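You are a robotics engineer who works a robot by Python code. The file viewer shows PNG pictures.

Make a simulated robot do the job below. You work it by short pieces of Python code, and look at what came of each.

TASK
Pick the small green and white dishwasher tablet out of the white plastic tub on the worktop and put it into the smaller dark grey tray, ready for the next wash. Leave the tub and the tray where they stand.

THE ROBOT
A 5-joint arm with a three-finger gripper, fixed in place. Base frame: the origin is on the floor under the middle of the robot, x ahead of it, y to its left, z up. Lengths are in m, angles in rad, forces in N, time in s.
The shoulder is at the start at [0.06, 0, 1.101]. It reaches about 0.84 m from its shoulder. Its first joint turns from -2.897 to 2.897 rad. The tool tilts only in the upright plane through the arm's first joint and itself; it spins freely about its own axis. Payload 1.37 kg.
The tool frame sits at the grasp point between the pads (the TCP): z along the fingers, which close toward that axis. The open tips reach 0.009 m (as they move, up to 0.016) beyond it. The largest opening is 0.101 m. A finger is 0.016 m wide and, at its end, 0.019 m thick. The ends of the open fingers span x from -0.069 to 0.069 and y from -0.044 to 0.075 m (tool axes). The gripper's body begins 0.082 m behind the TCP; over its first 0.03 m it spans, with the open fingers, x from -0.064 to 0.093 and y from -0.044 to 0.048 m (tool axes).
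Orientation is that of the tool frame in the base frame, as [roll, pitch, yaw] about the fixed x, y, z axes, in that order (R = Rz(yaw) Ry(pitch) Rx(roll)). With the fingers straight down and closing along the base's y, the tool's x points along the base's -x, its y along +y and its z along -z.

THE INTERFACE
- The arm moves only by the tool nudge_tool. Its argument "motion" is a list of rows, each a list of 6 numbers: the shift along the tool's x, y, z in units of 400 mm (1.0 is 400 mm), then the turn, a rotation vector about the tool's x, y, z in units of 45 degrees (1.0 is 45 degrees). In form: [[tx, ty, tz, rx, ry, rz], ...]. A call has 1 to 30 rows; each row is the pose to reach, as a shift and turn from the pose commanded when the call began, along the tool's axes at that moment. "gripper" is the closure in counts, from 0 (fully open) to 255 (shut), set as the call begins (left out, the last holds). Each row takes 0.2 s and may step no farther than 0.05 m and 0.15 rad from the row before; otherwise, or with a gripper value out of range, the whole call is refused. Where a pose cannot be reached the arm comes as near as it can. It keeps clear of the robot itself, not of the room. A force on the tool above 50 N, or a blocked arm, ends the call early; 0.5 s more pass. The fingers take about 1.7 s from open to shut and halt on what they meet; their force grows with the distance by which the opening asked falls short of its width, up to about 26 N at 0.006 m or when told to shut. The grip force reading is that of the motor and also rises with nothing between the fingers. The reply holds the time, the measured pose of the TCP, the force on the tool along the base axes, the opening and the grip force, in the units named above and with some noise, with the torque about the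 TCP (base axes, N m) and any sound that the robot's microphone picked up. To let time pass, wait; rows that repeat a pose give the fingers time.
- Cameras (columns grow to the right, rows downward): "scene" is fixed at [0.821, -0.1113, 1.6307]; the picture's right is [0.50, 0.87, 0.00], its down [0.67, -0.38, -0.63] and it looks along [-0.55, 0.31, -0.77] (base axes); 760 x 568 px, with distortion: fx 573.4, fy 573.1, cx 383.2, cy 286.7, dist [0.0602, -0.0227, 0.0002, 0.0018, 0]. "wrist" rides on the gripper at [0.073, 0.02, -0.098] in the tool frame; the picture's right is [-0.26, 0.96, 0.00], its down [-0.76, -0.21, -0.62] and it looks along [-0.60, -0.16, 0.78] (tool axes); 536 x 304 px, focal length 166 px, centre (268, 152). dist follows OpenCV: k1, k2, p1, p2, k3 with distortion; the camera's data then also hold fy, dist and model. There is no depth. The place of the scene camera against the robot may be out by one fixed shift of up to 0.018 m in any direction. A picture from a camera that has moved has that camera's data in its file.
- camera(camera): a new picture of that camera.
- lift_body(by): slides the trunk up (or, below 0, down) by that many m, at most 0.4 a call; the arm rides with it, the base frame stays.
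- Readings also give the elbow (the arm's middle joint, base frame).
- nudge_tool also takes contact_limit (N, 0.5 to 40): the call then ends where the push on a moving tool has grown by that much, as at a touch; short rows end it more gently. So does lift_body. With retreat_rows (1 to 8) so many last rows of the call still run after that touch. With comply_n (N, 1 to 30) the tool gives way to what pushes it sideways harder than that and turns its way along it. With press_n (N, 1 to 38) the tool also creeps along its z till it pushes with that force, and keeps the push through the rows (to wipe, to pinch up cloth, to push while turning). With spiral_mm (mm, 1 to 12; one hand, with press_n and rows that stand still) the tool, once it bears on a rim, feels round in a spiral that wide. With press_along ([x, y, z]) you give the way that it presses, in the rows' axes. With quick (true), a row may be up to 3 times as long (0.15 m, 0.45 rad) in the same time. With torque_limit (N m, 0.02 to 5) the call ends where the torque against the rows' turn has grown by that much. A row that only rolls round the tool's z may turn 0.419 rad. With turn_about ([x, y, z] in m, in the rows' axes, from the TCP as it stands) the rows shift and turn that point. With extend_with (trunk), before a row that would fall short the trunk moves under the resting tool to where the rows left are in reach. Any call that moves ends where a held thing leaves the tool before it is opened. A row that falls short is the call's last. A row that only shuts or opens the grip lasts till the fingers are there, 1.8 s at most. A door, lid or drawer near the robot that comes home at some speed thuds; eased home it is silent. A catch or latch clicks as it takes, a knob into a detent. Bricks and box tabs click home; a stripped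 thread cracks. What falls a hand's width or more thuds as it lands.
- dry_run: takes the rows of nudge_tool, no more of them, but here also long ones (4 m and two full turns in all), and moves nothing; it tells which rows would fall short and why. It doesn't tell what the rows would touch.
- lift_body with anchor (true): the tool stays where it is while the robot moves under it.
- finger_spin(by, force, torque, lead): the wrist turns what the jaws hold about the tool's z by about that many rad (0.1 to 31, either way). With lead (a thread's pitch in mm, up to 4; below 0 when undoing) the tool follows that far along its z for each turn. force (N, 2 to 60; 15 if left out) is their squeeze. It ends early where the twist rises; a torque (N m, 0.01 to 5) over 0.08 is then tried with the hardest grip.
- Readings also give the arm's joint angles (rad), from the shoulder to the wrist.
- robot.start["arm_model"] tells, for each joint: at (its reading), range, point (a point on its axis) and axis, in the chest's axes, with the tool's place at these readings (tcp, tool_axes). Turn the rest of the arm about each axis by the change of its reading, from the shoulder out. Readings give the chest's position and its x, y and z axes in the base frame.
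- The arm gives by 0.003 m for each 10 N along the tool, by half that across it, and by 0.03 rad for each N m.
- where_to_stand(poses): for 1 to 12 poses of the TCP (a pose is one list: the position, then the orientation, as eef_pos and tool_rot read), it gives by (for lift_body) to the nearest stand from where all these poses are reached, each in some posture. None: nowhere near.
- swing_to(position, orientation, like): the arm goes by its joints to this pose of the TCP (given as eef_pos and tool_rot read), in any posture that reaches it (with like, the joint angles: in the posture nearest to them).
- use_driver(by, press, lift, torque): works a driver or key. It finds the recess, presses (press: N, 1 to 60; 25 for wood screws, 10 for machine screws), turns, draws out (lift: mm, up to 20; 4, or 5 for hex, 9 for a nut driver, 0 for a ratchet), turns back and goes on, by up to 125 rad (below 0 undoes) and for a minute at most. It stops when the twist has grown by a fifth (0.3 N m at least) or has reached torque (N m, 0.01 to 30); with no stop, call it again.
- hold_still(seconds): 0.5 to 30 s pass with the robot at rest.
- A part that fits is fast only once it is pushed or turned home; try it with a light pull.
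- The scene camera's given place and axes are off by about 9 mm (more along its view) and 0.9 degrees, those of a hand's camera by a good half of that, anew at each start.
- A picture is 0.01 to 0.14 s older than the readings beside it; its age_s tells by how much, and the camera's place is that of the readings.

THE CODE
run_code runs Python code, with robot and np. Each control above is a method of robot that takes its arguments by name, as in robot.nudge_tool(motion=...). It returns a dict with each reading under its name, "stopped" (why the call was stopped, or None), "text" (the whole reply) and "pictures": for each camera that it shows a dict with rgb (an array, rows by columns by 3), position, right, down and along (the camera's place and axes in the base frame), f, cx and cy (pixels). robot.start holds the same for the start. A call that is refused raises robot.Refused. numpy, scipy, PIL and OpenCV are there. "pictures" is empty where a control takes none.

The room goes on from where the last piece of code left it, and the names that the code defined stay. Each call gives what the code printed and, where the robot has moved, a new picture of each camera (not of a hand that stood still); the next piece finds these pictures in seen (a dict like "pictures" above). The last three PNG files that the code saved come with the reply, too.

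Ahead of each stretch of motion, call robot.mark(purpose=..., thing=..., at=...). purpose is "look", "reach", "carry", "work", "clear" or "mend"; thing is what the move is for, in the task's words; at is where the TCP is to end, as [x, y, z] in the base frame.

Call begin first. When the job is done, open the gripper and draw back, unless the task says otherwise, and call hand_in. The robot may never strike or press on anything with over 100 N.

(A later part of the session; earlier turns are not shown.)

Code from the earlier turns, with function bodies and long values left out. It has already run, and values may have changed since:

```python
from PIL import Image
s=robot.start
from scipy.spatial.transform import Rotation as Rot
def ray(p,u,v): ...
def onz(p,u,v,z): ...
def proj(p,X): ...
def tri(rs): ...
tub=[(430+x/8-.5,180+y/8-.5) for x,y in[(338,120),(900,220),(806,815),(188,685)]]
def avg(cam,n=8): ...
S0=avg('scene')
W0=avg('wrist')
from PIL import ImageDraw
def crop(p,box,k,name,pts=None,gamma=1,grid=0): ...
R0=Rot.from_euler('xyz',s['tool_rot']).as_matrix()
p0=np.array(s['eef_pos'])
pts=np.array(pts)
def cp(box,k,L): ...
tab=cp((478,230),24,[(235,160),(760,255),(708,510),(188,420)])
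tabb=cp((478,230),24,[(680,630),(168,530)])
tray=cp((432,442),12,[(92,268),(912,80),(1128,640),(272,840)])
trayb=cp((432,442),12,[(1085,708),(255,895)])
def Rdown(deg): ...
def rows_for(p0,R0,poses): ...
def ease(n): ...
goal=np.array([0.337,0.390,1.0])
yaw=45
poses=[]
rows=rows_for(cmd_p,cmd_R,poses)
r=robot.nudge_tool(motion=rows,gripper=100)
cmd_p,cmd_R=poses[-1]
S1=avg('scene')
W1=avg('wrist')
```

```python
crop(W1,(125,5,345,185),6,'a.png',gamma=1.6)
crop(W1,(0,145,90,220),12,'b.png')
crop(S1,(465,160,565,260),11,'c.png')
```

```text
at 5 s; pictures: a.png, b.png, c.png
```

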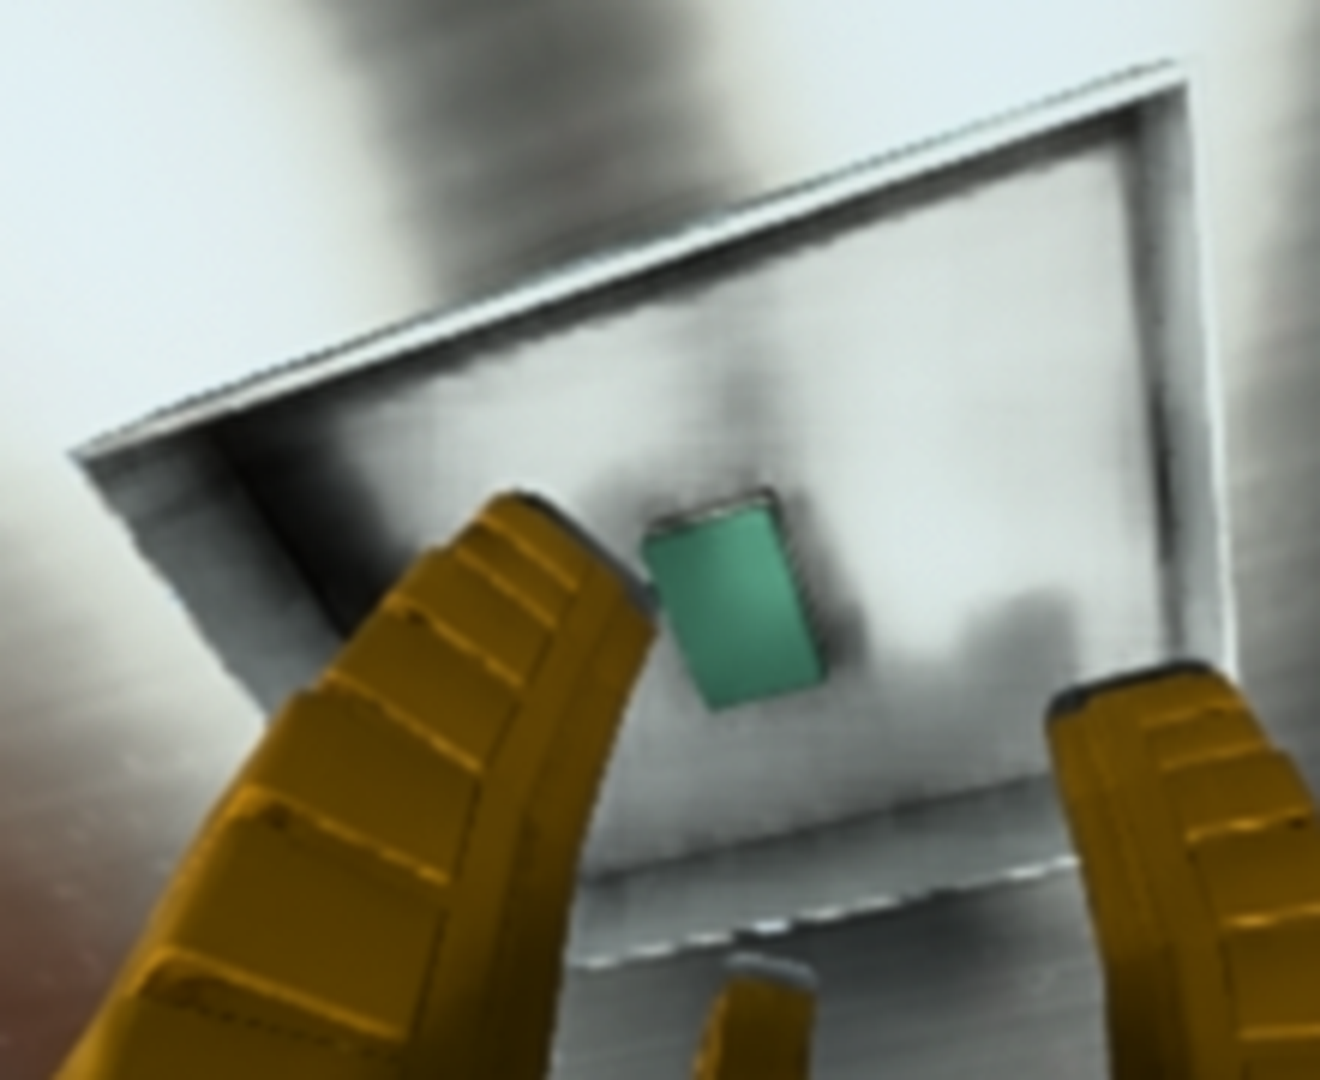

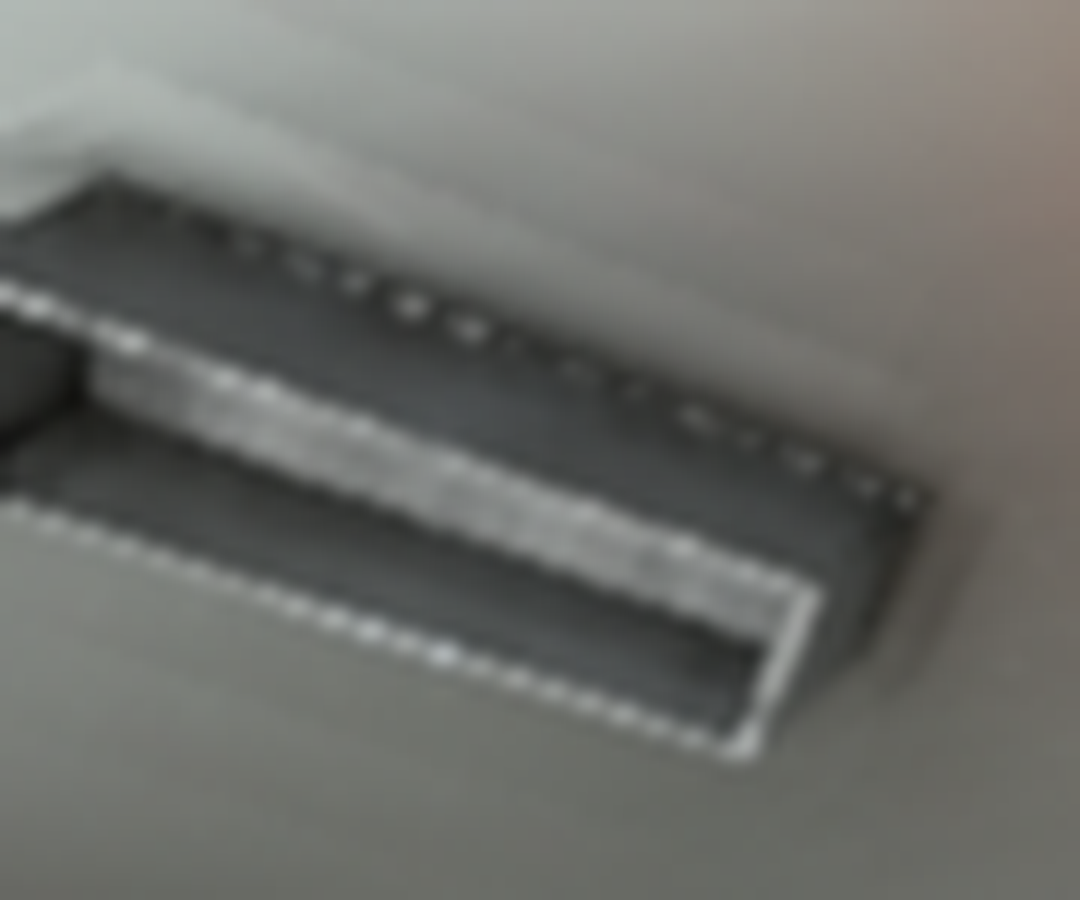

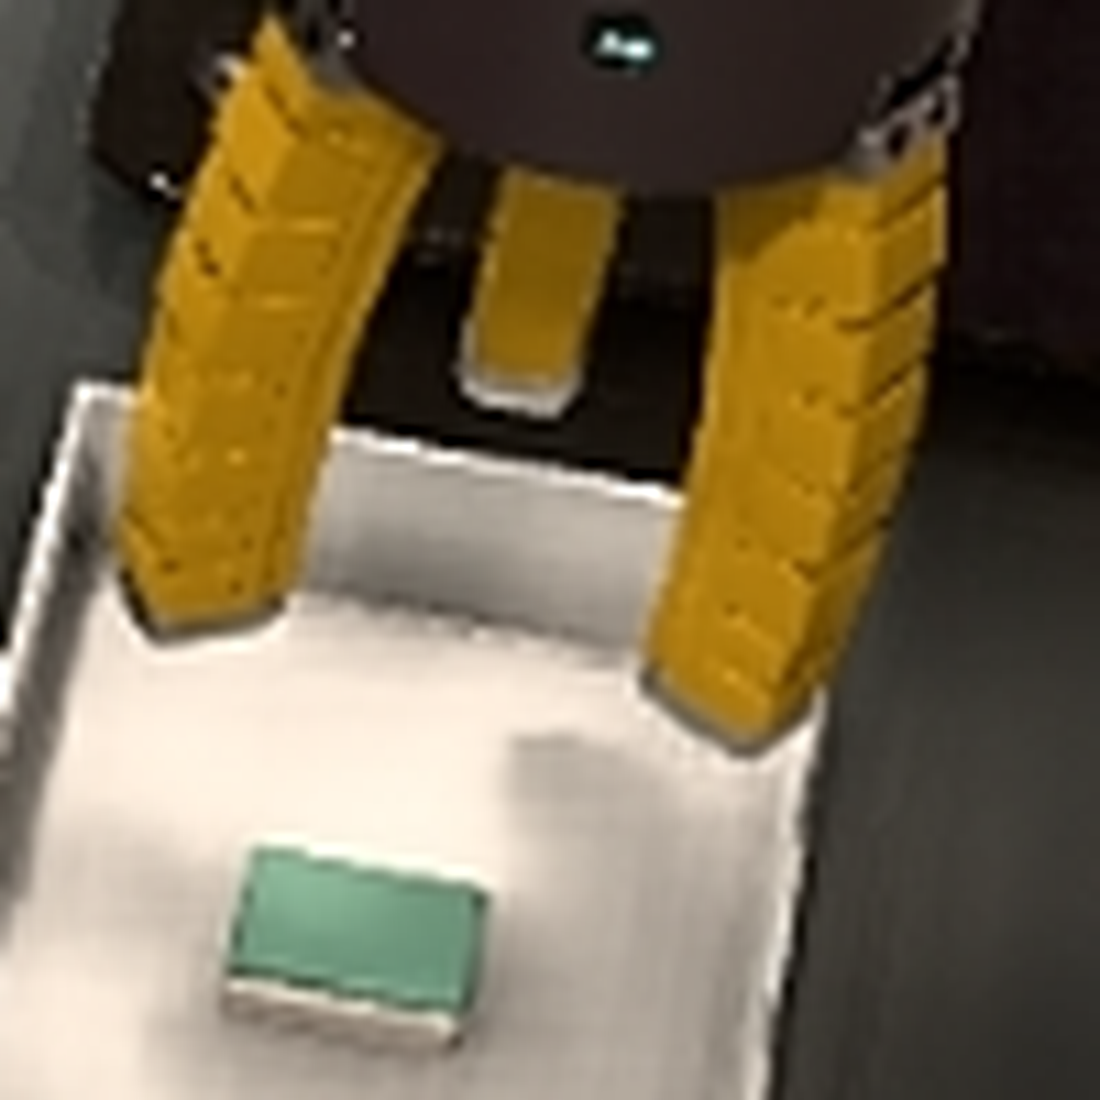

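```python
from scipy.optimize import least_squares
def pose(r): return np.array(r['eef_pos']),Rot.from_euler('xyz',r['tool_rot']).as_matrix()
# tool poses from the averaged camera data
Wc_t=R0.T@(s['pictures']['wrist']['position']-p0); Wc_R=R0.T@np.stack([s['pictures']['wrist'][k] for k in('right','down','along')],1)
print(Wc_t,Wc_R.T)
T={0:(np.array([0.4683,-0.0842,1.155]),Rdown(0)),1:(np.array([0.3372,0.3904,0.9997]),Rdown(44.9))}
obs=[] # cam, state, kind, key, uv, sigma
def add(cam,st,box,k,items,sig=0.5):
    for key,xy in items: obs.append((cam,st,key,cp(box,k,[xy])[0],sig))
add('S',0,(478,230),24,[(('tab',0,1),(235,160)),(('tab',1,1),(760,255)),(('tab',2,1),(708,510)),(('tab',3,1),(188,420)),(('tab',2,0),(680,630)),(('tab',3,0),(168,530))])
add('S',0,(432,442),12,[(('tray',0,1),(96,270)),(('tray',1,1),(910,84)),(('tray',2,1),(1124,638)),(('tray',3,1),(274,836)),(('tray',2,0),(1085,708)),(('tray',3,0),(255,890))])
add('S',0,(430,180),8,[(('tub',0,1),(340,122)),(('tub',1,1),(897,222)),(('tub',2,1),(804,813)),(('tub',3,1),(191,684)),(('tub',2,0),(772,926)),(('tub',3,0),(173,799))])
add('W',1,(125,5),6,[(('tab',3,1),(641,543)),(('tab',0,1),(768,503)),(('tab',1,1),(826,680)),(('tab',2,1),(712,713)),(('tub',3,1),(72,455)),(('tub',0,1),(1190,75))])
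add('W',1,(0,145),12,[(('tray',1,1),(815,592)),(('tray',2,1),(745,755)),(('tray',1,0),(935,492)),(('tray',0,0),(110,172)),(('tray',2,0),(875,655))],0.9)
add('W',0,(350,100),14,[(('tray',1,1),(690,295)),(('tray',2,1),(530,598))],0.7)
add('S',1,(465,160),11,[(('A',0,-1),(470,368)),(('A',0,1),(577,383)),(('C',1,1),(120,560)),(('C',1,-1),(160,625)),(('C',0,-1),(287,597)),(('B',0,1),(642,667)),(('B',1,1),(757,742)),(('B',1,-1),(815,695))],0.8)
add('W',1,(125,5),6,[(('C',0,1),(657,625)),(('C',1,1),(520,497)),(('A',0,-1),(1048,718)),(('A',1,-1),(1222,675)),(('B',0,1),(728,978)),(('B',0,-1),(815,993))],1.2)
add('S',0,(140,220),5,[(('B',1,1),(328,893)),(('B',1,-1),(420,893)),(('B',0,-1),(443,845)),(('A',0,1),(757,458)),(('A',1,1),(838,408))],1.2)
add('W',0,(0,0),3,[(('C',1,1),(487,183)),(('C',0,1),(597,252)),(('A',0,-1),(1017,353)),(('A',1,-1),(1124,347)),(('B',0,1),(722,568)),(('B',0,-1),(766,573))],1.2)
lines=[('W',1,'tub',1,2,cp((125,5),6,[(590,965),(1060,862)])),('W',1,'tub',0,1,cp((125,5),6,[(1228,640)]))]
P0=dict(st=[0,0,0],sr=[0,0,0],wt=[0,0,0],wr=[0,0,0],z=[0.9],fl=[0.002],tab=[.33,.39,.8,.036,.026,.012],tub=[.33,.39,.78,.122,.175,.035],tray=[.65,.13,1.28,.09,.06,.018],
 f0=[.052,.007,.07,.004],f1=[.03,.012,.048,.014],hw=[.008],d0=[0]*6,d1=[0]*6)
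def pack(P): return np.concatenate([np.array(v,float) for v in P.values()])
def unpack(x):
    P={};i=0
    for k,v in P0.items(): P[k]=x[i:i+len(v)];i+=len(v)
    return P
def tool(P,st):
    p,R=T[st];d=P['d%d'%st];return p+d[:3],Rot.from_rotvec(d[3:]).as_matrix()@R
def camf(P,cam,st):
    if cam=='S':
        M=Rot.from_rotvec(P['sr']).as_matrix();c=dict(S0);c['position']=S0['position']+P['st']
        for k in('right','down','along'):c[k]=M@S0[k]
        return c
    p,R=tool(P,st);M=R@Rot.from_rotvec(P['wr']).as_matrix()@Wc_R
    return dict(position=p+R@(Wc_t+P['wt']),right=M[:,0],down=M[:,1],along=M[:,2],f=165.9,cx=267.5,cy=151.5)
def pt(P,key,st):
    n,i,j=key
    if n in 'ABC':
        a=np.radians({'A':90,'B':210,'C':330}[n]);e=np.array([np.cos(a),np.sin(a),0]);t=np.array([-e[1],e[0],0]);f=P['f%d'%st]
        p,R=tool(P,st);return p+R@(e*f[2*i]+t*j*P['hw'][0]+[0,0,f[2*i+1]])
    b=P[n];a=np.array([np.cos(b[2]),np.sin(b[2]),0]);c=np.array([-a[1],a[0],0]);sa,sb=[(-1,1),(1,1),(1,-1),(-1,-1)][i]
    return np.array([b[0],b[1],P['z'][0]+j*b[5]+(P['fl'][0] if n=='tab' else 0)])+a*sa*b[3]/2+c*sb*b[4]/2
def res(x):
    P=unpack(x);out=[]
    for cam,st,key,uv,sig in obs: out+=list((proj(camf(P,cam,st),pt(P,key,st))[0]-uv)/sig)
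    for cam,st,n,i,j,L in lines:
        q=proj(camf(P,cam,st),np.array([pt(P,(n,i,1),st),pt(P,(n,j,1),st)]));d=q[1]-q[0];d/=np.linalg.norm(d)
        for u in L: e=np.array(u)-q[0];out.append((d[0]*e[1]-d[1]*e[0])/.5)
    out+=list(P['st']/.012)+list(P['sr']/.012)+list(P['wt']/.004)+list(P['wr']/.007)+[(P['fl'][0]-.0025)/.0007,(P['hw'][0]-.008)/.0005]
    for st in T: out+=list(P['d%d'%st][:3]/.0007)+list(P['d%d'%st][3:]/.002)
    return np.array(out+extra(P))
extra=lambda P:[]
def fit():
    o=least_squares(res,pack(P0),x_scale=0.01,loss='soft_l1',f_scale=2);P=unpack(o.x);sd=unpack(np.sqrt(np.diag(np.linalg.inv(o.jac.T@o.jac))))
    for k in P: print(k,P[k],'+-',sd[k])
    for i,ob in enumerate(obs):
        e=o.fun[2*i:2*i+2]*ob[4]
        if np.abs(e).max()>1.0: print(ob[:3],e)
    print(o.cost);return P
P=fit()
```

```text
[ 0.0722  0.0197 -0.0973] [[-0.2656  0.9641  0.0013]
 [-0.7571 -0.2078 -0.6194]
 [-0.5968 -0.1654  0.7851]]
st [-0.0013 -0.0026 -0.0122] +- [0.0034 0.0023 0.0053]
sr [-0.0003 -0.0144  0.006 ] +- [0.0037 0.005  0.003 ]
wt [ 0.0011  0.007  -0.0012] +- [0.0008 0.0005 0.0039]
wr [ 0.0073 -0.0036  0.0038] +- [0.0027 0.0045 0.003 ]
z [0.9045] +- [0.0041]
fl [0.0026] +- [0.0006]
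tab [0.3463 0.3748 0.7986 0.0357 0.0245 0.0122] +- [0.0008 0.0008 0.0118 0.0005 0.0005 0.0009]
tub [0.3467 0.3745 0.7875 0.1184 0.1674 0.0352] +- [0.0008 0.0008 0.004  0.0006 0.0008 0.0008]
tray [0.6565 0.1207 1.2871 0.0886 0.0582 0.0186] +- [0.0014 0.0013 0.0059 0.0006 0.0006 0.0009]
f0 [0.06   0.009  0.0787 0.0002] +- [0.0006 0.0041 0.0006 0.0041]
f1 [0.0328 0.0127 0.053  0.0138] +- [0.0005 0.004  0.0005 0.004 ]
hw [0.0075] +- [0.0003]
d0 [-0.     -0.     -0.     -0.0007 -0.0001 -0.0006] +- [0.0007 0.0007 0.0007 0.002  0.0019 0.0019]
d1 [ 0.      0.      0.      0.     -0.0001  0.0006] +- [0.0007 0.0007 0.0007 0.0019 0.0019 0.0019]
('W', 1, ('tray', 2, 0)) [-1.3633 -0.0787]
('W', 1, ('A', 1, -1)) [-1.2944 -0.4489]
('S', 0, ('B', 1, -1)) [-1.1011  1.1155]
('S', 0, ('B', 0, -1)) [ 0.1987 -3.1171]
('S', 0, ('A', 0, 1)) [0.1874 1.5974]
('W', 0, ('C', 0, 1)) [ 0.2264 -1.8075]
('W', 0, ('A', 1, -1)) [-0.8126  1.4217]
21.83590267547956
at 5 s; pictures: none, as the robot has not moved
```

```python
yaw=45.6;Rg=Rdown(yaw)
goal=np.array([P['tab'][0],P['tab'][1],0.9283])-0.006*Rg[:,1]
n=9;poses=[]
for i,e in enumerate(ease(n)):
    t=min(1,(i+1)/5);h=3*t*t-2*t**3
    p=cmd_p+(goal-cmd_p)*np.array([h,h,e]);poses.append((p,Rdown(45+(yaw-45)*h)))
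print(goal)
robot.mark(purpose="reach",thing="dishwasher tablet",at=goal.tolist())
r=robot.nudge_tool(motion=rows_for(cmd_p,cmd_R,poses),gripper=130)
cmd_p,cmd_R=poses[-1]
print(r['text'])
S2=avg('scene');W2=avg('wrist');r2=r
crop(W2,(180,70,360,220),7,'a.png')
crop(S2,(445,185,555,300),10,'b.png')
```

```text
[0.3506 0.3706 0.9283]
clock: 6.7
eef_pos: [0.3509, 0.3703, 0.9282]
tool_rot: [-3.141, -0.005, -2.351]
wrist_force: [-0.2, 0.1, 1.0]
wrist_torque: [0.0, 0.0, -0.01]
grip_width: 0.049
grasp_force: 2.9
joint angles: [-0.902, 0.756, 0.0, 1.588, 0.0, 0.799, 0.113]
elbow: [0.2215, 0.2021, 1.3226]
joints allow a turn about the tool's z of: [2.793, -2.967]
trunk travel left (down, up): [-0.5, 0.09]
chest position: [0.0004, 0.002, 1.1013]
chest axes: [[1.0, 0.0, 0.0003], [0.0, 1.0, -0.0017], [-0.0003, 0.0017, 1.0]]
at 7 s; pictures: scene, wrist, a.png, b.png
```

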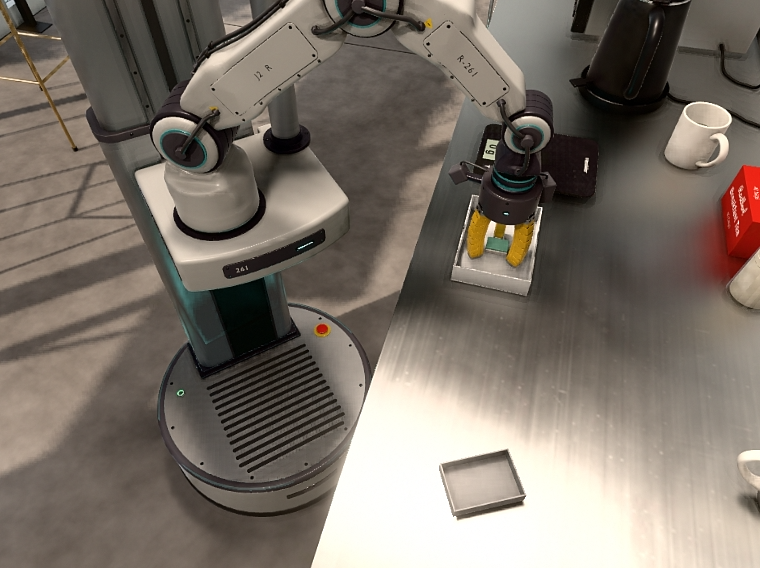

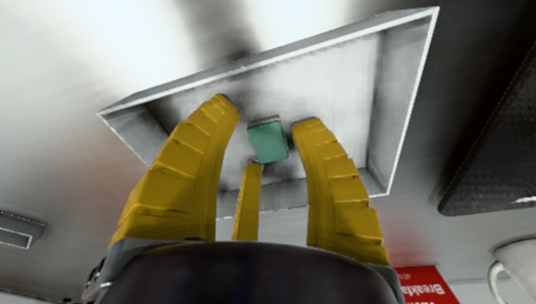

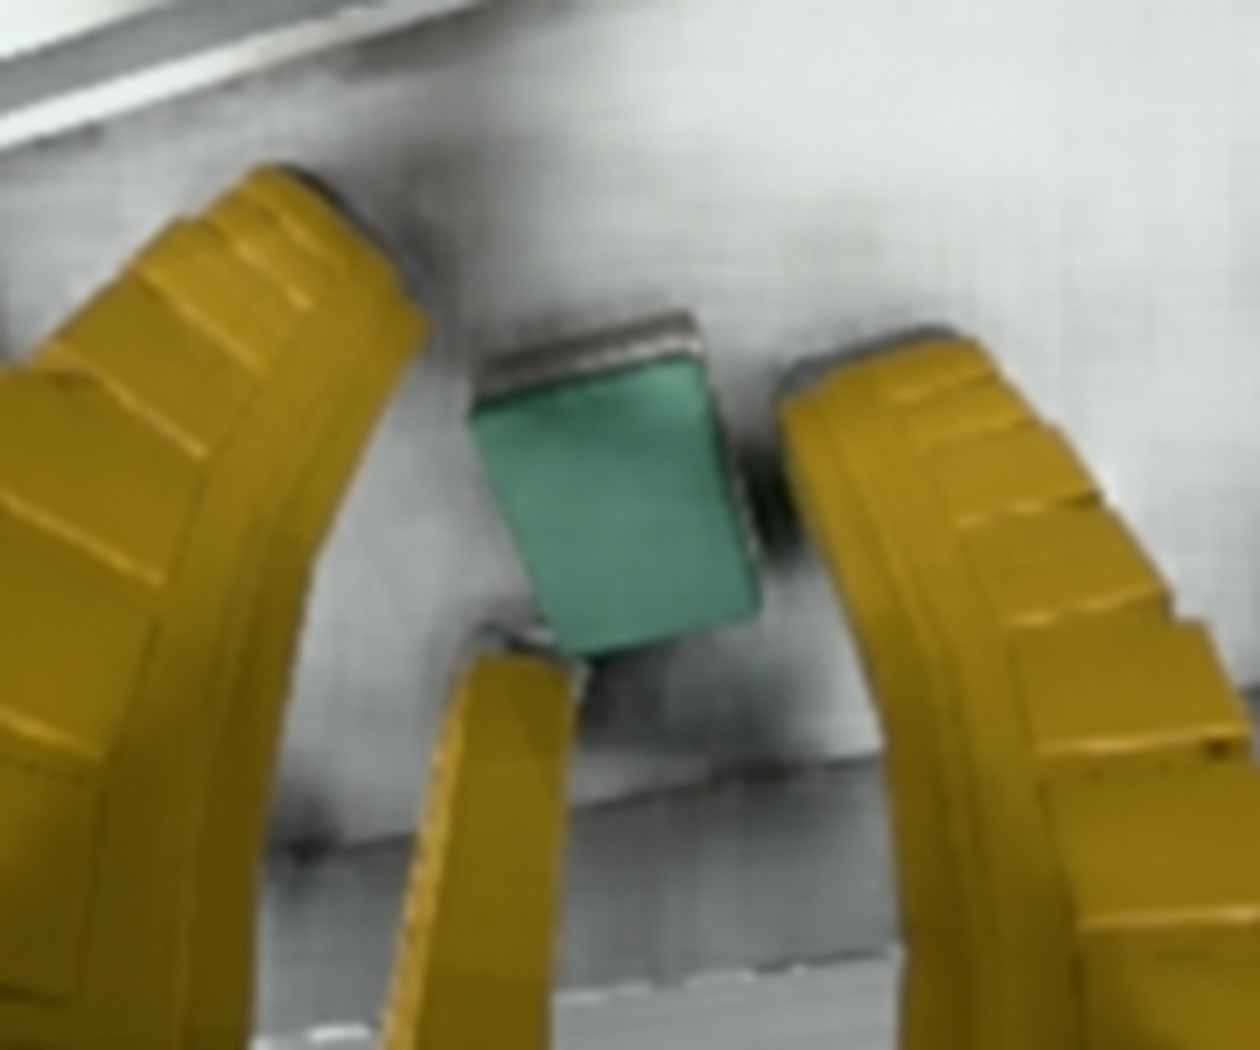

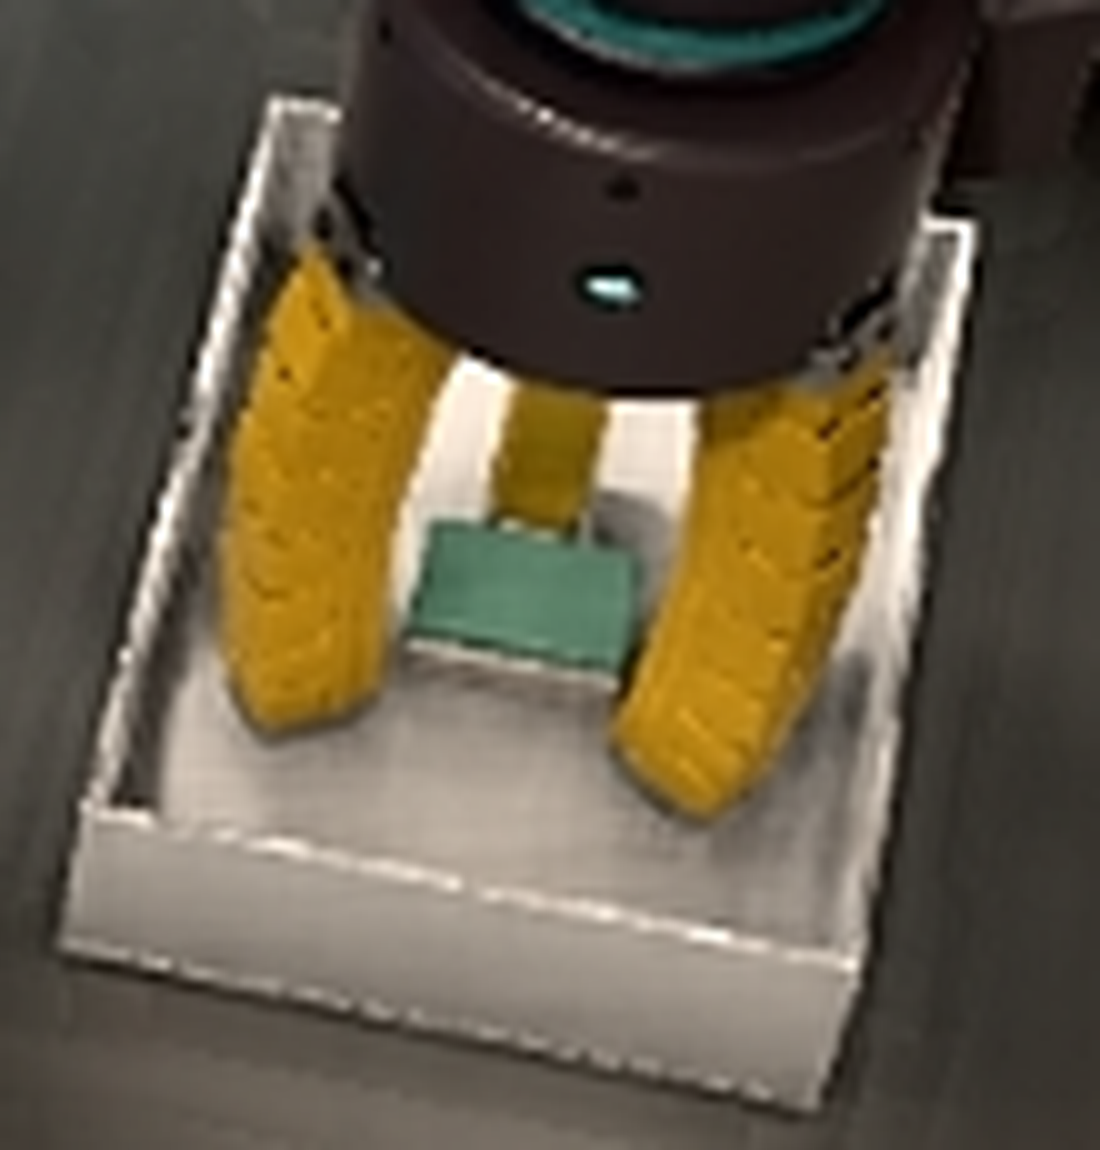

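```python
T[2]=(np.array([0.3508,0.3704,0.9282]),Rdown(45.5));P0['d2']=[0]*6;P0['f2']=[.026,.012,.046,.015]
add('W',2,(180,70),7,[(('tab',3,1),(470,415)),(('tab',0,1),(702,358)),(('tab',1,1),(760,612)),(('tab',2,1),(567,660)),(('tab',0,0),(692,312)),(('tab',3,0),(480,362))])
add('W',2,(180,70),7,[(('C',0,1),(430,322)),(('C',1,1),(280,168)),(('A',0,-1),(778,405)),(('A',1,-1),(972,338)),(('B',0,1),(474,655)),(('B',0,-1),(577,668))],1.2)
add('S',2,(445,185),10,[(('C',1,1),(228,668)),(('C',1,-1),(270,728)),(('C',0,-1),(380,688)),(('B',0,1),(612,738)),(('B',1,1),(708,818)),(('B',1,-1),(752,772))],0.8)
add('W',2,(0,0),1,[(('tub',3,1),(97.5,114)),(('tub',0,1),(438,8.5)),(('tub',1,1),(388,194))],1.0)
P=fit()
p,R=tool(P,2)
print('tablet in tool',[R.T@(pt(P,('tab',i,j),2)-p) for i in range(4) for j in(0,1)])
```

```text
st [-0.0029 -0.0035 -0.0119] +- [0.0033 0.0023 0.0051]
sr [ 0.0018 -0.0165  0.0057] +- [0.0036 0.0044 0.0029]
wt [ 0.0006  0.0068 -0.0012] +- [0.0006 0.0005 0.0039]
wr [ 0.0069 -0.0025  0.0041] +- [0.0025 0.0039 0.0029]
z [0.9056] +- [0.0041]
fl [0.0031] +- [0.0006]
tab [0.3469 0.3751 0.7912 0.0354 0.0246 0.0115] +- [0.0006 0.0006 0.0078 0.0004 0.0003 0.0006]
tub [0.3468 0.3748 0.7896 0.1185 0.1674 0.0349] +- [0.0006 0.0006 0.0036 0.0006 0.0008 0.0008]
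tray [0.6565 0.1212 1.2872 0.0886 0.0581 0.0182] +- [0.0013 0.0012 0.0058 0.0006 0.0006 0.0009]
f0 [ 0.0598  0.0087  0.0784 -0.    ] +- [0.0006 0.004  0.0006 0.004 ]
f1 [0.0327 0.0126 0.0528 0.0138] +- [0.0005 0.004  0.0005 0.004 ]
hw [0.0073] +- [0.0002]
d0 [ 0.      0.0001  0.0001 -0.     -0.0003 -0.0003] +- [0.0007 0.0007 0.0007 0.0019 0.0019 0.0019]
d1 [ 0.0001  0.0002  0.0008 -0.0002 -0.0005  0.0008] +- [0.0005 0.0005 0.0007 0.0019 0.0019 0.0018]
d2 [-0.0001 -0.0004 -0.001  -0.0004  0.0002 -0.0006] +- [0.0005 0.0005 0.0007 0.0019 0.002  0.0019]
f2 [0.0257 0.0108 0.0461 0.0144] +- [0.0005 0.004  0.0005 0.004 ]
('W', 1, ('tub', 0, 1)) [ 0.4083 -1.2637]
('W', 1, ('tray', 2, 0)) [-1.4918  0.0512]
('W', 1, ('A', 1, -1)) [-1.2693 -0.634 ]
('S', 0, ('B', 1, -1)) [-1.1274  1.0593]
('S', 0, ('B', 0, -1)) [ 0.1182 -3.2001]
('S', 0, ('A', 0, 1)) [0.0213 1.5698]
('W', 0, ('C', 0, 1)) [ 0.091  -1.8203]
('W', 0, ('A', 1, -1)) [-0.8059  1.3496]
('W', 2, ('C', 0, 1)) [1.0206 0.0332]
('W', 2, ('B', 0, -1)) [0.7023 1.1838]
('S', 2, ('B', 1, -1)) [1.0065 0.1251]
34.3397292580832
tablet in tool [array([0.0168, 0.0186, 0.0185]), array([0.0168, 0.0186, 0.007 ]), array([-0.0186,  0.0185,  0.0185]), array([-0.0186,  0.0185,  0.007 ]), array([-0.0185, -0.006 ,  0.0185]), array([-0.0185, -0.006 ,  0.007 ]), array([ 0.0168, -0.006 ,  0.0185]), array([ 0.0168, -0.006 ,  0.007 ])]
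at 7 s; pictures: none, as the robot has not moved
```

```python
goal=cmd_p+np.array([0.0004,0.0004,-0.002])
robot.mark(purpose="reach",thing="dishwasher tablet",at=goal.tolist())
poses=[(goal,cmd_R)]*4
r=robot.nudge_tool(motion=rows_for(cmd_p,cmd_R,poses),gripper=182)
cmd_p,cmd_R=poses[-1]
print(r['text'])
S3=avg('scene');W3=avg('wrist');r3=r
crop(W3,(180,70,360,220),7,'a.png')
crop(S3,(445,185,555,300),10,'b.png')
```

```text
clock: 7.6
eef_pos: [0.3508, 0.3717, 0.9286]
tool_rot: [-3.139, -0.001, -2.342]
wrist_force: [-0.1, 0.5, 4.2]
mean force: [-0.31, 0.45, 3.31]
wrist_torque: [0.03, 0.03, 0.01]
grip_width: 0.0325
grasp_force: 14.7
joint angles: [-0.902, 0.759, 0.0, 1.581, 0.0, 0.803, 0.103]
elbow: [0.2196, 0.2037, 1.3218]
joints allow a turn about the tool's z of: [2.793, -2.967]
trunk travel left (down, up): [-0.5, 0.09]
chest position: [0.0002, 0.0019, 1.1014]
chest axes: [[1.0, 0.0, 0.0004], [0.0, 1.0, -0.0016], [-0.0004, 0.0016, 1.0]]
at 8 s; pictures: scene, wrist, a.png, b.png
```

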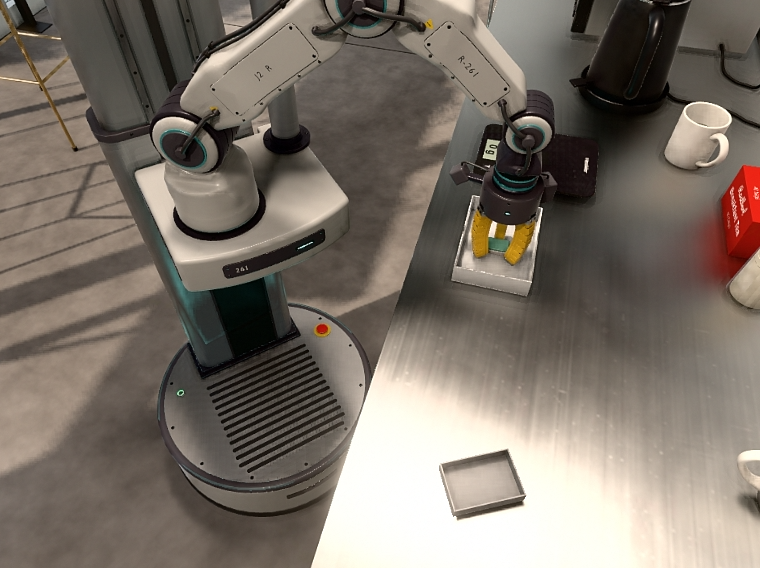

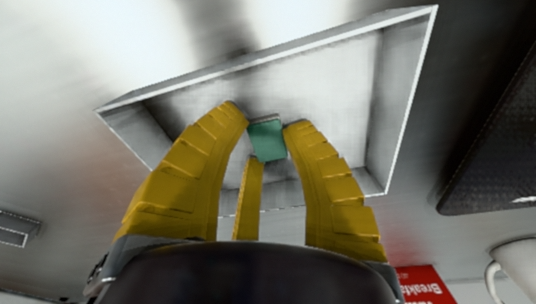

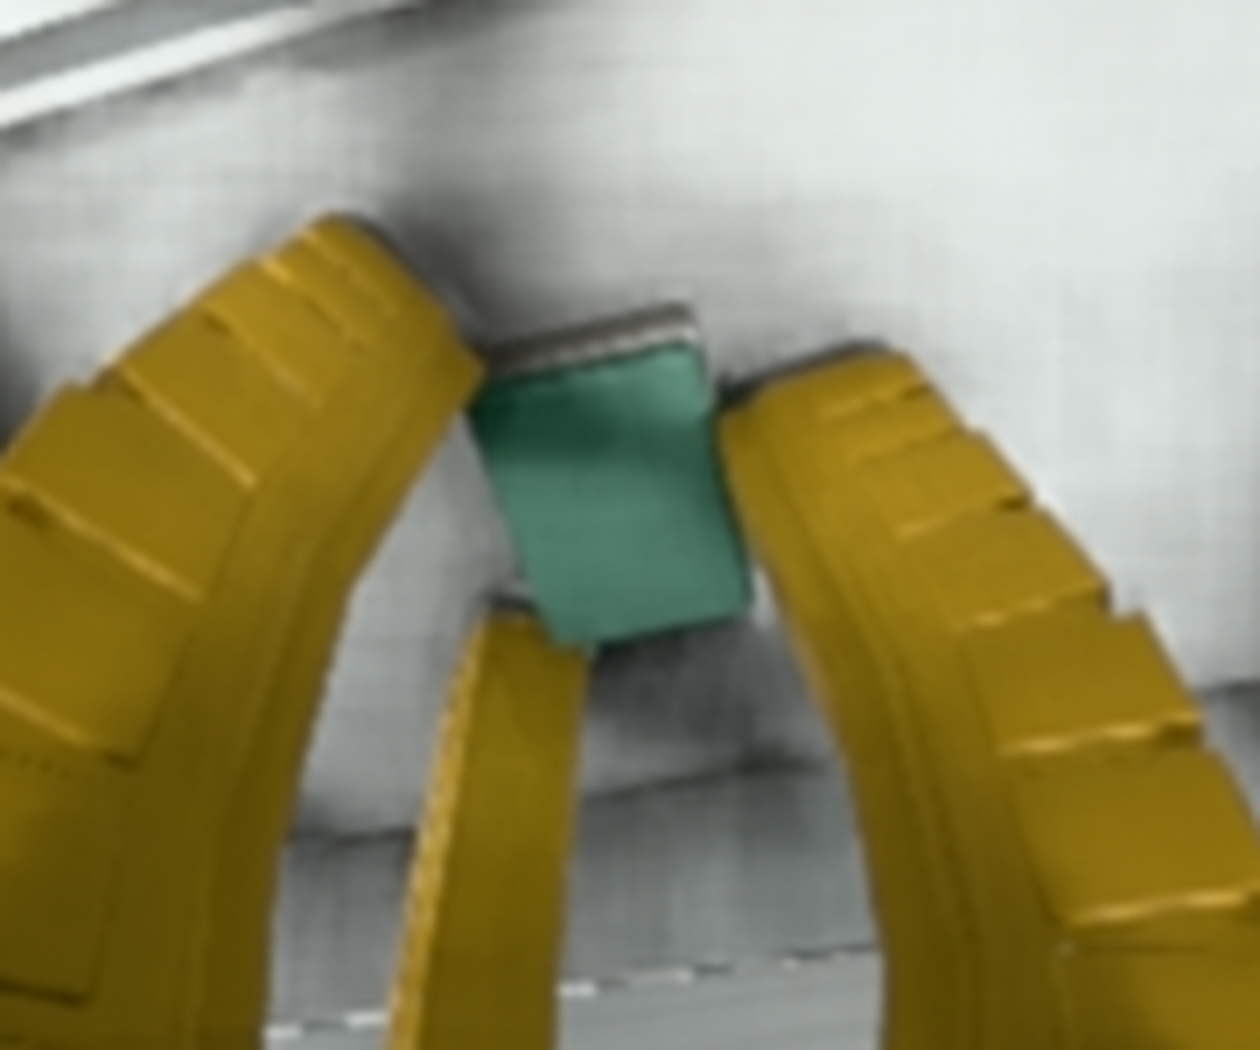

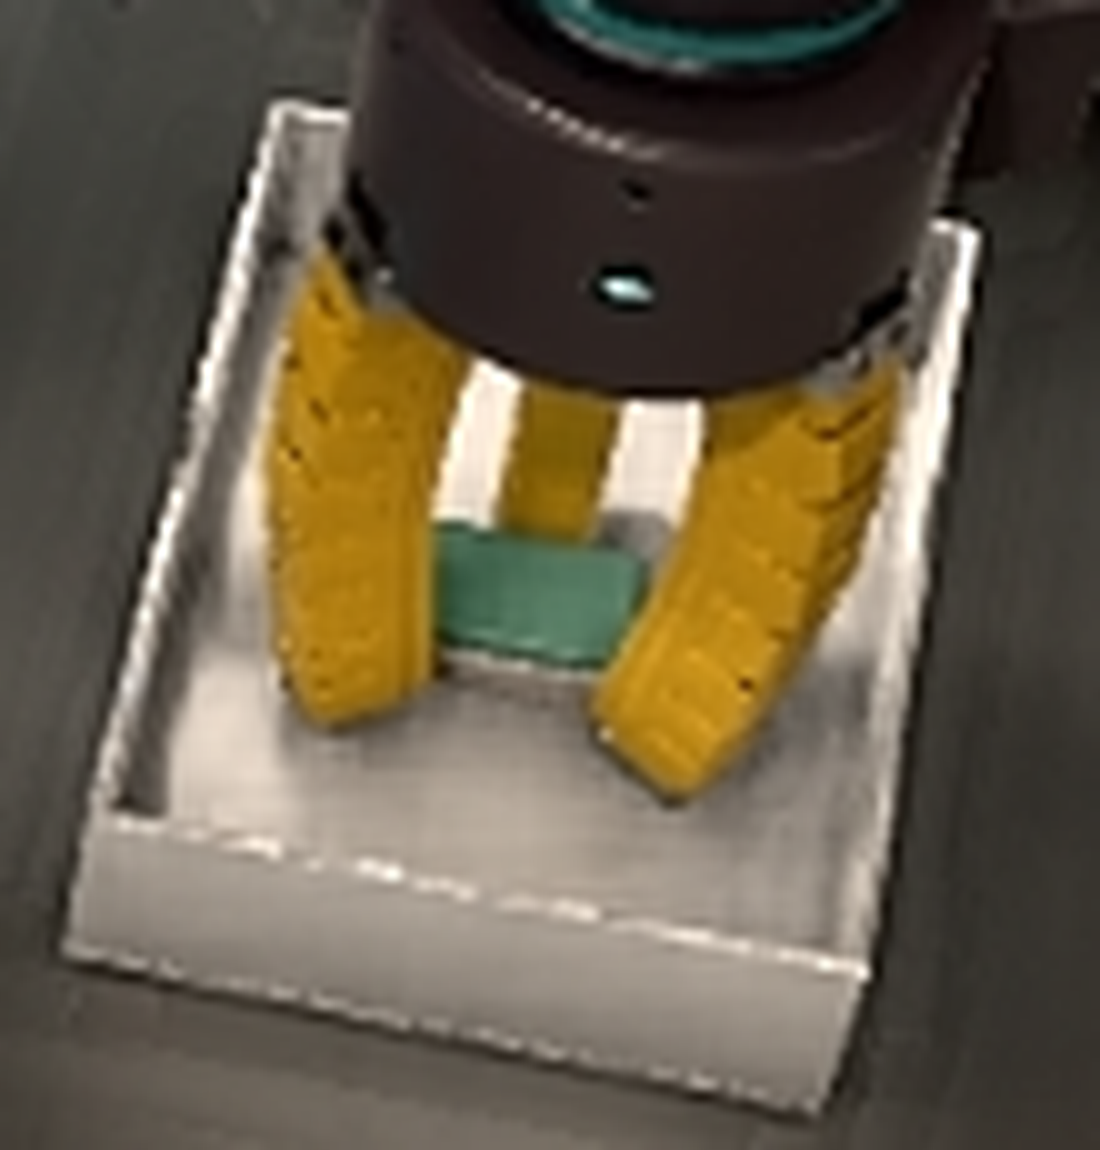

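```python
def path(ctrl,n):
    from math import comb
    t=np.linspace(0,1,400);m=len(ctrl)-1
    B=sum(comb(m,i)*((1-t)**(m-i)*t**i)[:,None]*np.array(c) for i,c in enumerate(ctrl))
    L=np.r_[0,np.cumsum(np.linalg.norm(np.diff(B,axis=0),axis=1))];L/=L[-1]
    return np.stack([np.interp(ease(n),L,B[:,k]) for k in range(3)],1)
yt=73.7;Rt=Rdown(yt)
goal=np.array([P['tray'][0],P['tray'][1],0.975])+0.002*Rt[:,1]
up=np.array([0,0,1.])
pts=path([cmd_p,cmd_p+.07*up,cmd_p+.12*up,cmd_p+.12*up,goal+.06*up,goal+.04*up,goal],22)
fr=np.linalg.norm(pts[:,:2]-cmd_p[:2],axis=1)/np.linalg.norm(goal[:2]-cmd_p[:2])
poses=[(p,Rdown(45.6+(yt-45.6)*f)) for p,f in zip(pts,fr)]
print(np.c_[pts,fr*.39][:8])
rows=rows_for(cmd_p,cmd_R,poses)
d=robot.dry_run(motion=rows)['text'];print(d)
assert 'every row is in reach' in d
robot.mark(purpose="carry",thing="dishwasher tablet",at=goal.tolist())
r=robot.nudge_tool(motion=rows)
cmd_p,cmd_R=poses[-1]
print(goal,r['text'])
S4=avg('scene');W4=avg('wrist');r4=r
crop(W4,(180,50,360,200),7,'a.png')
crop(S4,(420,410,550,530),9,'b.png')
```

```text
[[0.351  0.371  0.9292 0.    ]
 [0.351  0.371  0.9377 0.    ]
 [0.351  0.3709 0.9511 0.0001]
 [0.3516 0.3705 0.9689 0.0008]
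 [0.3546 0.368  0.9902 0.0047]
 [0.3656 0.359  1.0103 0.0188]
 [0.3848 0.3432 1.0225 0.0434]
 [0.4074 0.3247 1.0287 0.0725]]
would fall short: row 18, 19, 20, 21, 22 (row 18: the arm is stretched; short by 0.01 m and 0.017 rad; no clear posture reaches the last pose from here; with extend_with the robot looks for a place from which the rows are in reach)
Traceback (most recent call last):
  File "code11", line 17, in <module>
    assert 'every row is in reach' in d
           ^^^^^^^^^^^^^^^^^^^^^^^^^^^^
AssertionError
at 8 s; pictures: scene, wrist
```

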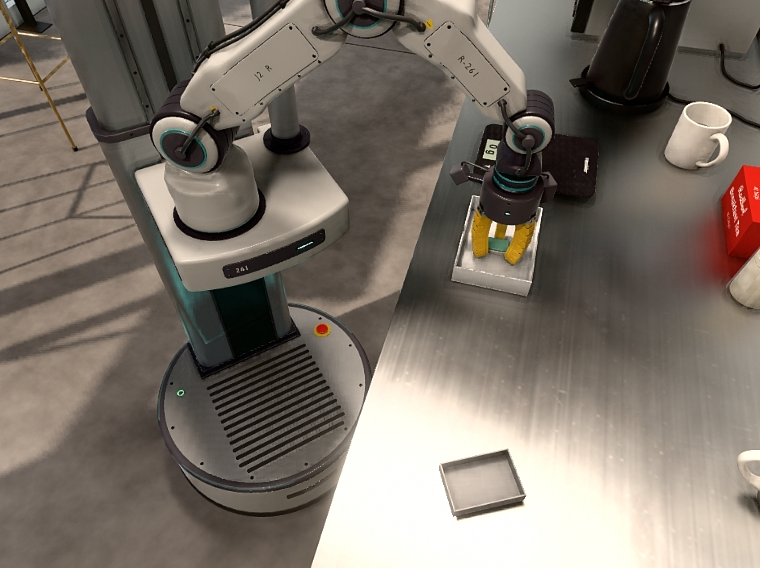

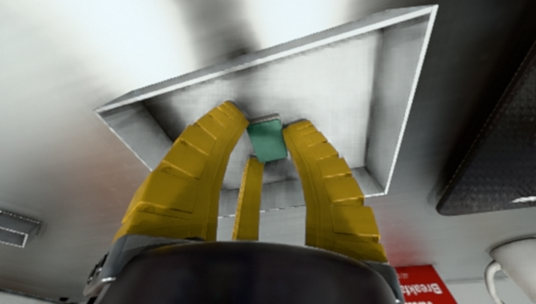

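```python
T[3]=(np.array([0.3510,0.3713,0.9280]),Rdown(45.7));P0['d3']=[0]*6;P0['f3']=[.018,.010,.037,.015]
add('W',3,(180,70),7,[(('tab',3,1),(468,408)),(('tab',0,1),(700,346)),(('tab',1,1),(754,606)),(('tab',2,1),(563,652)),(('tab',0,0),(690,302))],0.8)
add('W',3,(180,70),7,[(('C',0,1),(488,368)),(('C',1,1),(342,214)),(('A',0,-1),(720,415)),(('A',1,-1),(905,355)),(('B',0,1),(485,613))],1.2)
add('S',3,(445,185),10,[(('C',1,1),(285,668)),(('C',1,-1),(325,724)),(('C',0,-1),(432,675)),(('B',0,1),(592,708)),(('B',1,1),(680,798)),(('B',1,-1),(722,755))],0.8)
P=fit()
p,R=tool(P,3)
TAB=np.array([R.T@(pt(P,('tab',i,j),3)-p) for j in(0,1) for i in range(4)]);print(TAB)
```

```text
st [-0.0026 -0.0034 -0.0116] +- [0.0032 0.0023 0.0051]
sr [ 0.0015 -0.0162  0.0058] +- [0.0035 0.0042 0.0028]
wt [ 0.0005  0.0066 -0.0012] +- [0.0006 0.0004 0.0039]
wr [ 0.0067 -0.0026  0.004 ] +- [0.0025 0.0038 0.0028]
z [0.9057] +- [0.004]
fl [0.0032] +- [0.0006]
tab [0.3469 0.3751 0.7894 0.0353 0.0245 0.0115] +- [0.0005 0.0005 0.0071 0.0004 0.0003 0.0006]
tub [0.3468 0.3749 0.7895 0.1184 0.1674 0.0349] +- [0.0005 0.0005 0.0035 0.0006 0.0008 0.0008]
tray [0.6565 0.1212 1.2871 0.0886 0.0582 0.0182] +- [0.0013 0.0011 0.0058 0.0006 0.0006 0.0009]
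f0 [0.0598 0.0088 0.0784 0.    ] +- [0.0006 0.004  0.0006 0.004 ]
f1 [0.0327 0.0126 0.0528 0.0139] +- [0.0005 0.004  0.0005 0.004 ]
hw [0.0071] +- [0.0002]
d0 [-0.      0.0002  0.0002  0.     -0.0003 -0.0003] +- [0.0007 0.0007 0.0007 0.0019 0.0019 0.0019]
d1 [-0.      0.0003  0.0009 -0.0003 -0.0007  0.0006] +- [0.0005 0.0005 0.0006 0.0019 0.0019 0.0018]
d2 [-0.0001 -0.0002 -0.0008 -0.0004  0.0002 -0.0008] +- [0.0004 0.0004 0.0006 0.0019 0.002  0.0019]
f2 [0.0257 0.0109 0.046  0.0145] +- [0.0005 0.004  0.0005 0.004 ]
d3 [ 0.0002 -0.0002 -0.0002 -0.      0.      0.0003] +- [0.0005 0.0005 0.0006 0.002  0.002  0.002 ]
f3 [0.0187 0.0103 0.0387 0.0158] +- [0.0005 0.004  0.0005 0.0041]
('W', 1, ('tub', 0, 1)) [ 0.4235 -1.2748]
('W', 1, ('tray', 2, 0)) [-1.5206  0.0757]
('W', 1, ('A', 1, -1)) [-1.1003 -0.6012]
('S', 0, ('B', 1, 1)) [1.0051 0.9333]
('S', 0, ('B', 1, -1)) [-1.2002  1.077 ]
('S', 0, ('B', 0, -1)) [ 0.0439 -3.1935]
('S', 0, ('A', 0, 1)) [-0.0196  1.5486]
('W', 0, ('C', 0, 1)) [ 0.1569 -1.7876]
('W', 0, ('A', 1, -1)) [-0.6289  1.3903]
('W', 2, ('C', 0, 1)) [1.077  0.0245]
('W', 2, ('B', 0, -1)) [0.6918 1.0476]
('W', 3, ('A', 1, -1)) [-1.4132 -0.4596]
('S', 3, ('C', 1, -1)) [-1.3453  0.1765]
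41.111923018218675
[[ 0.0176  0.0183  0.0189]
 [-0.0177  0.018   0.0189]
 [-0.0175 -0.0065  0.0189]
 [ 0.0178 -0.0062  0.0189]
 [ 0.0176  0.0183  0.0074]
 [-0.0177  0.018   0.0074]
 [-0.0175 -0.0065  0.0074]
 [ 0.0178 -0.0062  0.0074]]
at 8 s; pictures: none, as the robot has not moved
```

```python
def fing(dr):
    out=[]
    for a in np.radians([90,210,330]):
        e=np.array([np.cos(a),np.sin(a),0]);t=np.array([-e[1],e[0],0])
        for s_ in np.linspace(0,1,15):
            for w in np.linspace(-.008,.008,5):
                for h in ([0] if s_<1 else np.linspace(0,.024,13)):
                    tl=np.radians(15-dr*1000)
                    r_=0.018+dr+s_*0.0205+h*np.sin(tl);z_=0.0128+s_*0.021*np.sin(tl)-h*np.cos(tl)
                    out.append(e*r_+t*w+[0,0,z_])
    return np.array(out)
F=np.vstack([fing(0),fing(0.004)])
def Rlean(pos,yaw,tilt):
    az=np.arctan2(pos[1]-0.0015,pos[0]-0.06)
    return Rot.from_rotvec(-np.radians(tilt)*np.array([-np.sin(az),np.cos(az),0])).as_matrix()@Rdown(yaw)
tc=np.array([P['tray'][0],P['tray'][1],0]);ta=np.array([np.cos(P['tray'][2]),np.sin(P['tray'][2]),0]);tb=np.array([-ta[1],ta[0],0])
zr=P['z'][0]+P['tray'][5];zf=P['z'][0]+.0025
def best(yaw,tilt,m=0.0025):
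    R=Rlean(tc,yaw,tilt);G=F@R.T;B=TAB@R.T;bs=None
    for da in np.arange(-.008,.0081,.002):
        for db in np.arange(-.014,.0141,.001):
            a=np.abs(G@ta+da);b=np.abs(G@tb+db)
            ins=(a<.043-m)&(b<.0277-m)
            z=np.max(np.where(ins,zf+.001,zr+.001)-G[:,2]);z=max(z,zf-B[:,2].min())
            cl=min(.043-np.abs(B@ta+da).max(),.0277-np.abs(B@tb+db).max())
            if cl<.005: continue
            c=z+B[:4,2].mean()-zf
            if bs is None or c<bs[0]-1e-5: bs=(c,z+B[:4,2].min()-zf,da,db,z,cl)
    return np.array(bs)
for tilt in(7,12,18,25):
    for y0 in(73.7,-106.3):
        L=[(best(y0+d,tilt),d) for d in range(-30,31,5)];b,d=min(L,key=lambda q:q[0][0])
        print(tilt,y0,'d',d,b,'| square',L[6][0])
    L=[(best(y,tilt),y) for y in range(-180,180,10)];print('  any',min(L,key=lambda q:q[0][0]))
```

```text
7 73.7 d -5 [ 0.0188  0.0164 -0.008  -0.012   0.9465  0.0057] | square [ 0.019   0.0166 -0.008  -0.014   0.9466  0.0052]
7 -106.3 d 0 [ 0.0149  0.0126  0.002  -0.002   0.9413  0.0055] | square [ 0.0149  0.0126  0.002  -0.002   0.9413  0.0055]
  any (array([ 0.0162,  0.0138,  0.002 , -0.002 ,  0.9433,  0.0056]), 20)
12 73.7 d -30 [ 0.021   0.0165 -0.008  -0.005   0.9484  0.0052] | square [ 0.0221  0.0181 -0.008  -0.012   0.9499  0.0059]
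12 -106.3 d 0 [ 0.0166  0.0126  0.     -0.001   0.9423  0.0054] | square [ 0.0166  0.0126  0.     -0.001   0.9423  0.0054]
  any (array([ 0.0174,  0.0134,  0.002 , -0.001 ,  0.9443,  0.0054]), 20)
18 73.7 d -30 [ 0.0235  0.0168 -0.008  -0.003   0.9507  0.0059] | square [ 0.0247  0.0187 -0.008  -0.011   0.9525  0.0052]
18 -106.3 d 5 [0.0205 0.0148 0.     0.002  0.945  0.0055] | square [0.0216 0.0157 0.     0.001  0.9462 0.0059]
  any (array([0.0177, 0.0113, 0.    , 0.001 , 0.9453, 0.0054]), 140)
25 73.7 d -30 [ 0.0262  0.0172 -0.008  -0.002   0.953   0.0057] | square [ 0.0267  0.0186 -0.008  -0.009   0.9543  0.0052]
25 -106.3 d 5 [0.0227 0.015  0.     0.004  0.9458 0.006 ] | square [ 0.0241  0.016  -0.002   0.002   0.9472  0.0053]
  any (array([0.0186, 0.0105, 0.    , 0.001 , 0.9444, 0.0052]), 20)
at 8 s; pictures: none, as the robot has not moved
```

```python
for tilt in(6,7,9):
    for y in(8,11,14,17,20,23,26): print(tilt,y,best(y,tilt))
yt=15;tilt=7
b=best(yt,tilt)
goal=tc+ta*b[2]+tb*b[3]+up*0.972
Rt=Rlean(tc,yt,tilt)
pts=path([cmd_p,cmd_p+.07*up,cmd_p+.12*up,cmd_p+.12*up,goal+.06*up,goal+.04*up,goal],22)
fr=np.linalg.norm(pts[:,:2]-cmd_p[:2],axis=1)/np.linalg.norm(goal[:2]-cmd_p[:2])
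poses=[(p,Rlean(p,45.6+(yt-45.6)*f,tilt*f)) for p,f in zip(pts,fr)]
rows=rows_for(cmd_p,cmd_R,poses)
print(goal,robot.dry_run(motion=rows)['text'])
```

```text
6 8 [ 0.0189  0.017  -0.004  -0.002   0.9459  0.0054]
6 11 [ 0.0188  0.017  -0.004  -0.002   0.9459  0.0055]
6 14 [ 0.014   0.0121  0.     -0.002   0.9411  0.0056]
6 17 [ 0.0158  0.0138  0.002  -0.002   0.9429  0.0057]
6 20 [ 0.0159  0.0139  0.002  -0.003   0.9431  0.0051]
6 23 [ 0.0175  0.0154  0.     -0.003   0.9447  0.0054]
6 26 [ 0.0176  0.0155 -0.002  -0.003   0.9449  0.0057]
7 8 [ 0.0197  0.0174 -0.004  -0.002   0.9466  0.0051]
7 11 [ 0.0195  0.0174 -0.004  -0.002   0.9466  0.0052]
7 14 [ 0.0143  0.0121  0.002  -0.002   0.9413  0.0054]
7 17 [ 0.016   0.0137  0.002  -0.002   0.9431  0.0056]
7 20 [ 0.0162  0.0138  0.002  -0.002   0.9433  0.0056]
7 23 [ 0.0177  0.0153  0.     -0.003   0.9449  0.0051]
7 26 [ 0.0179  0.0155  0.     -0.003   0.9451  0.0054]
9 8 [ 0.0211  0.0182 -0.008  -0.001   0.948   0.0056]
9 11 [ 0.021   0.0182 -0.008  -0.001   0.9479  0.0057]
9 14 [ 0.0151  0.0123  0.     -0.001   0.9421  0.0055]
9 17 [ 0.0164  0.0134  0.002  -0.002   0.9434  0.0051]
9 20 [ 0.0167  0.0137  0.002  -0.002   0.9437  0.0053]
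9 23 [ 0.0182  0.0151  0.002  -0.002   0.9453  0.0056]
9 26 [ 0.0185  0.0153  0.     -0.002   0.9456  0.0056]
[0.659  0.1225 0.972 ] every row is in reach
at 8 s; pictures: scene, wrist
```

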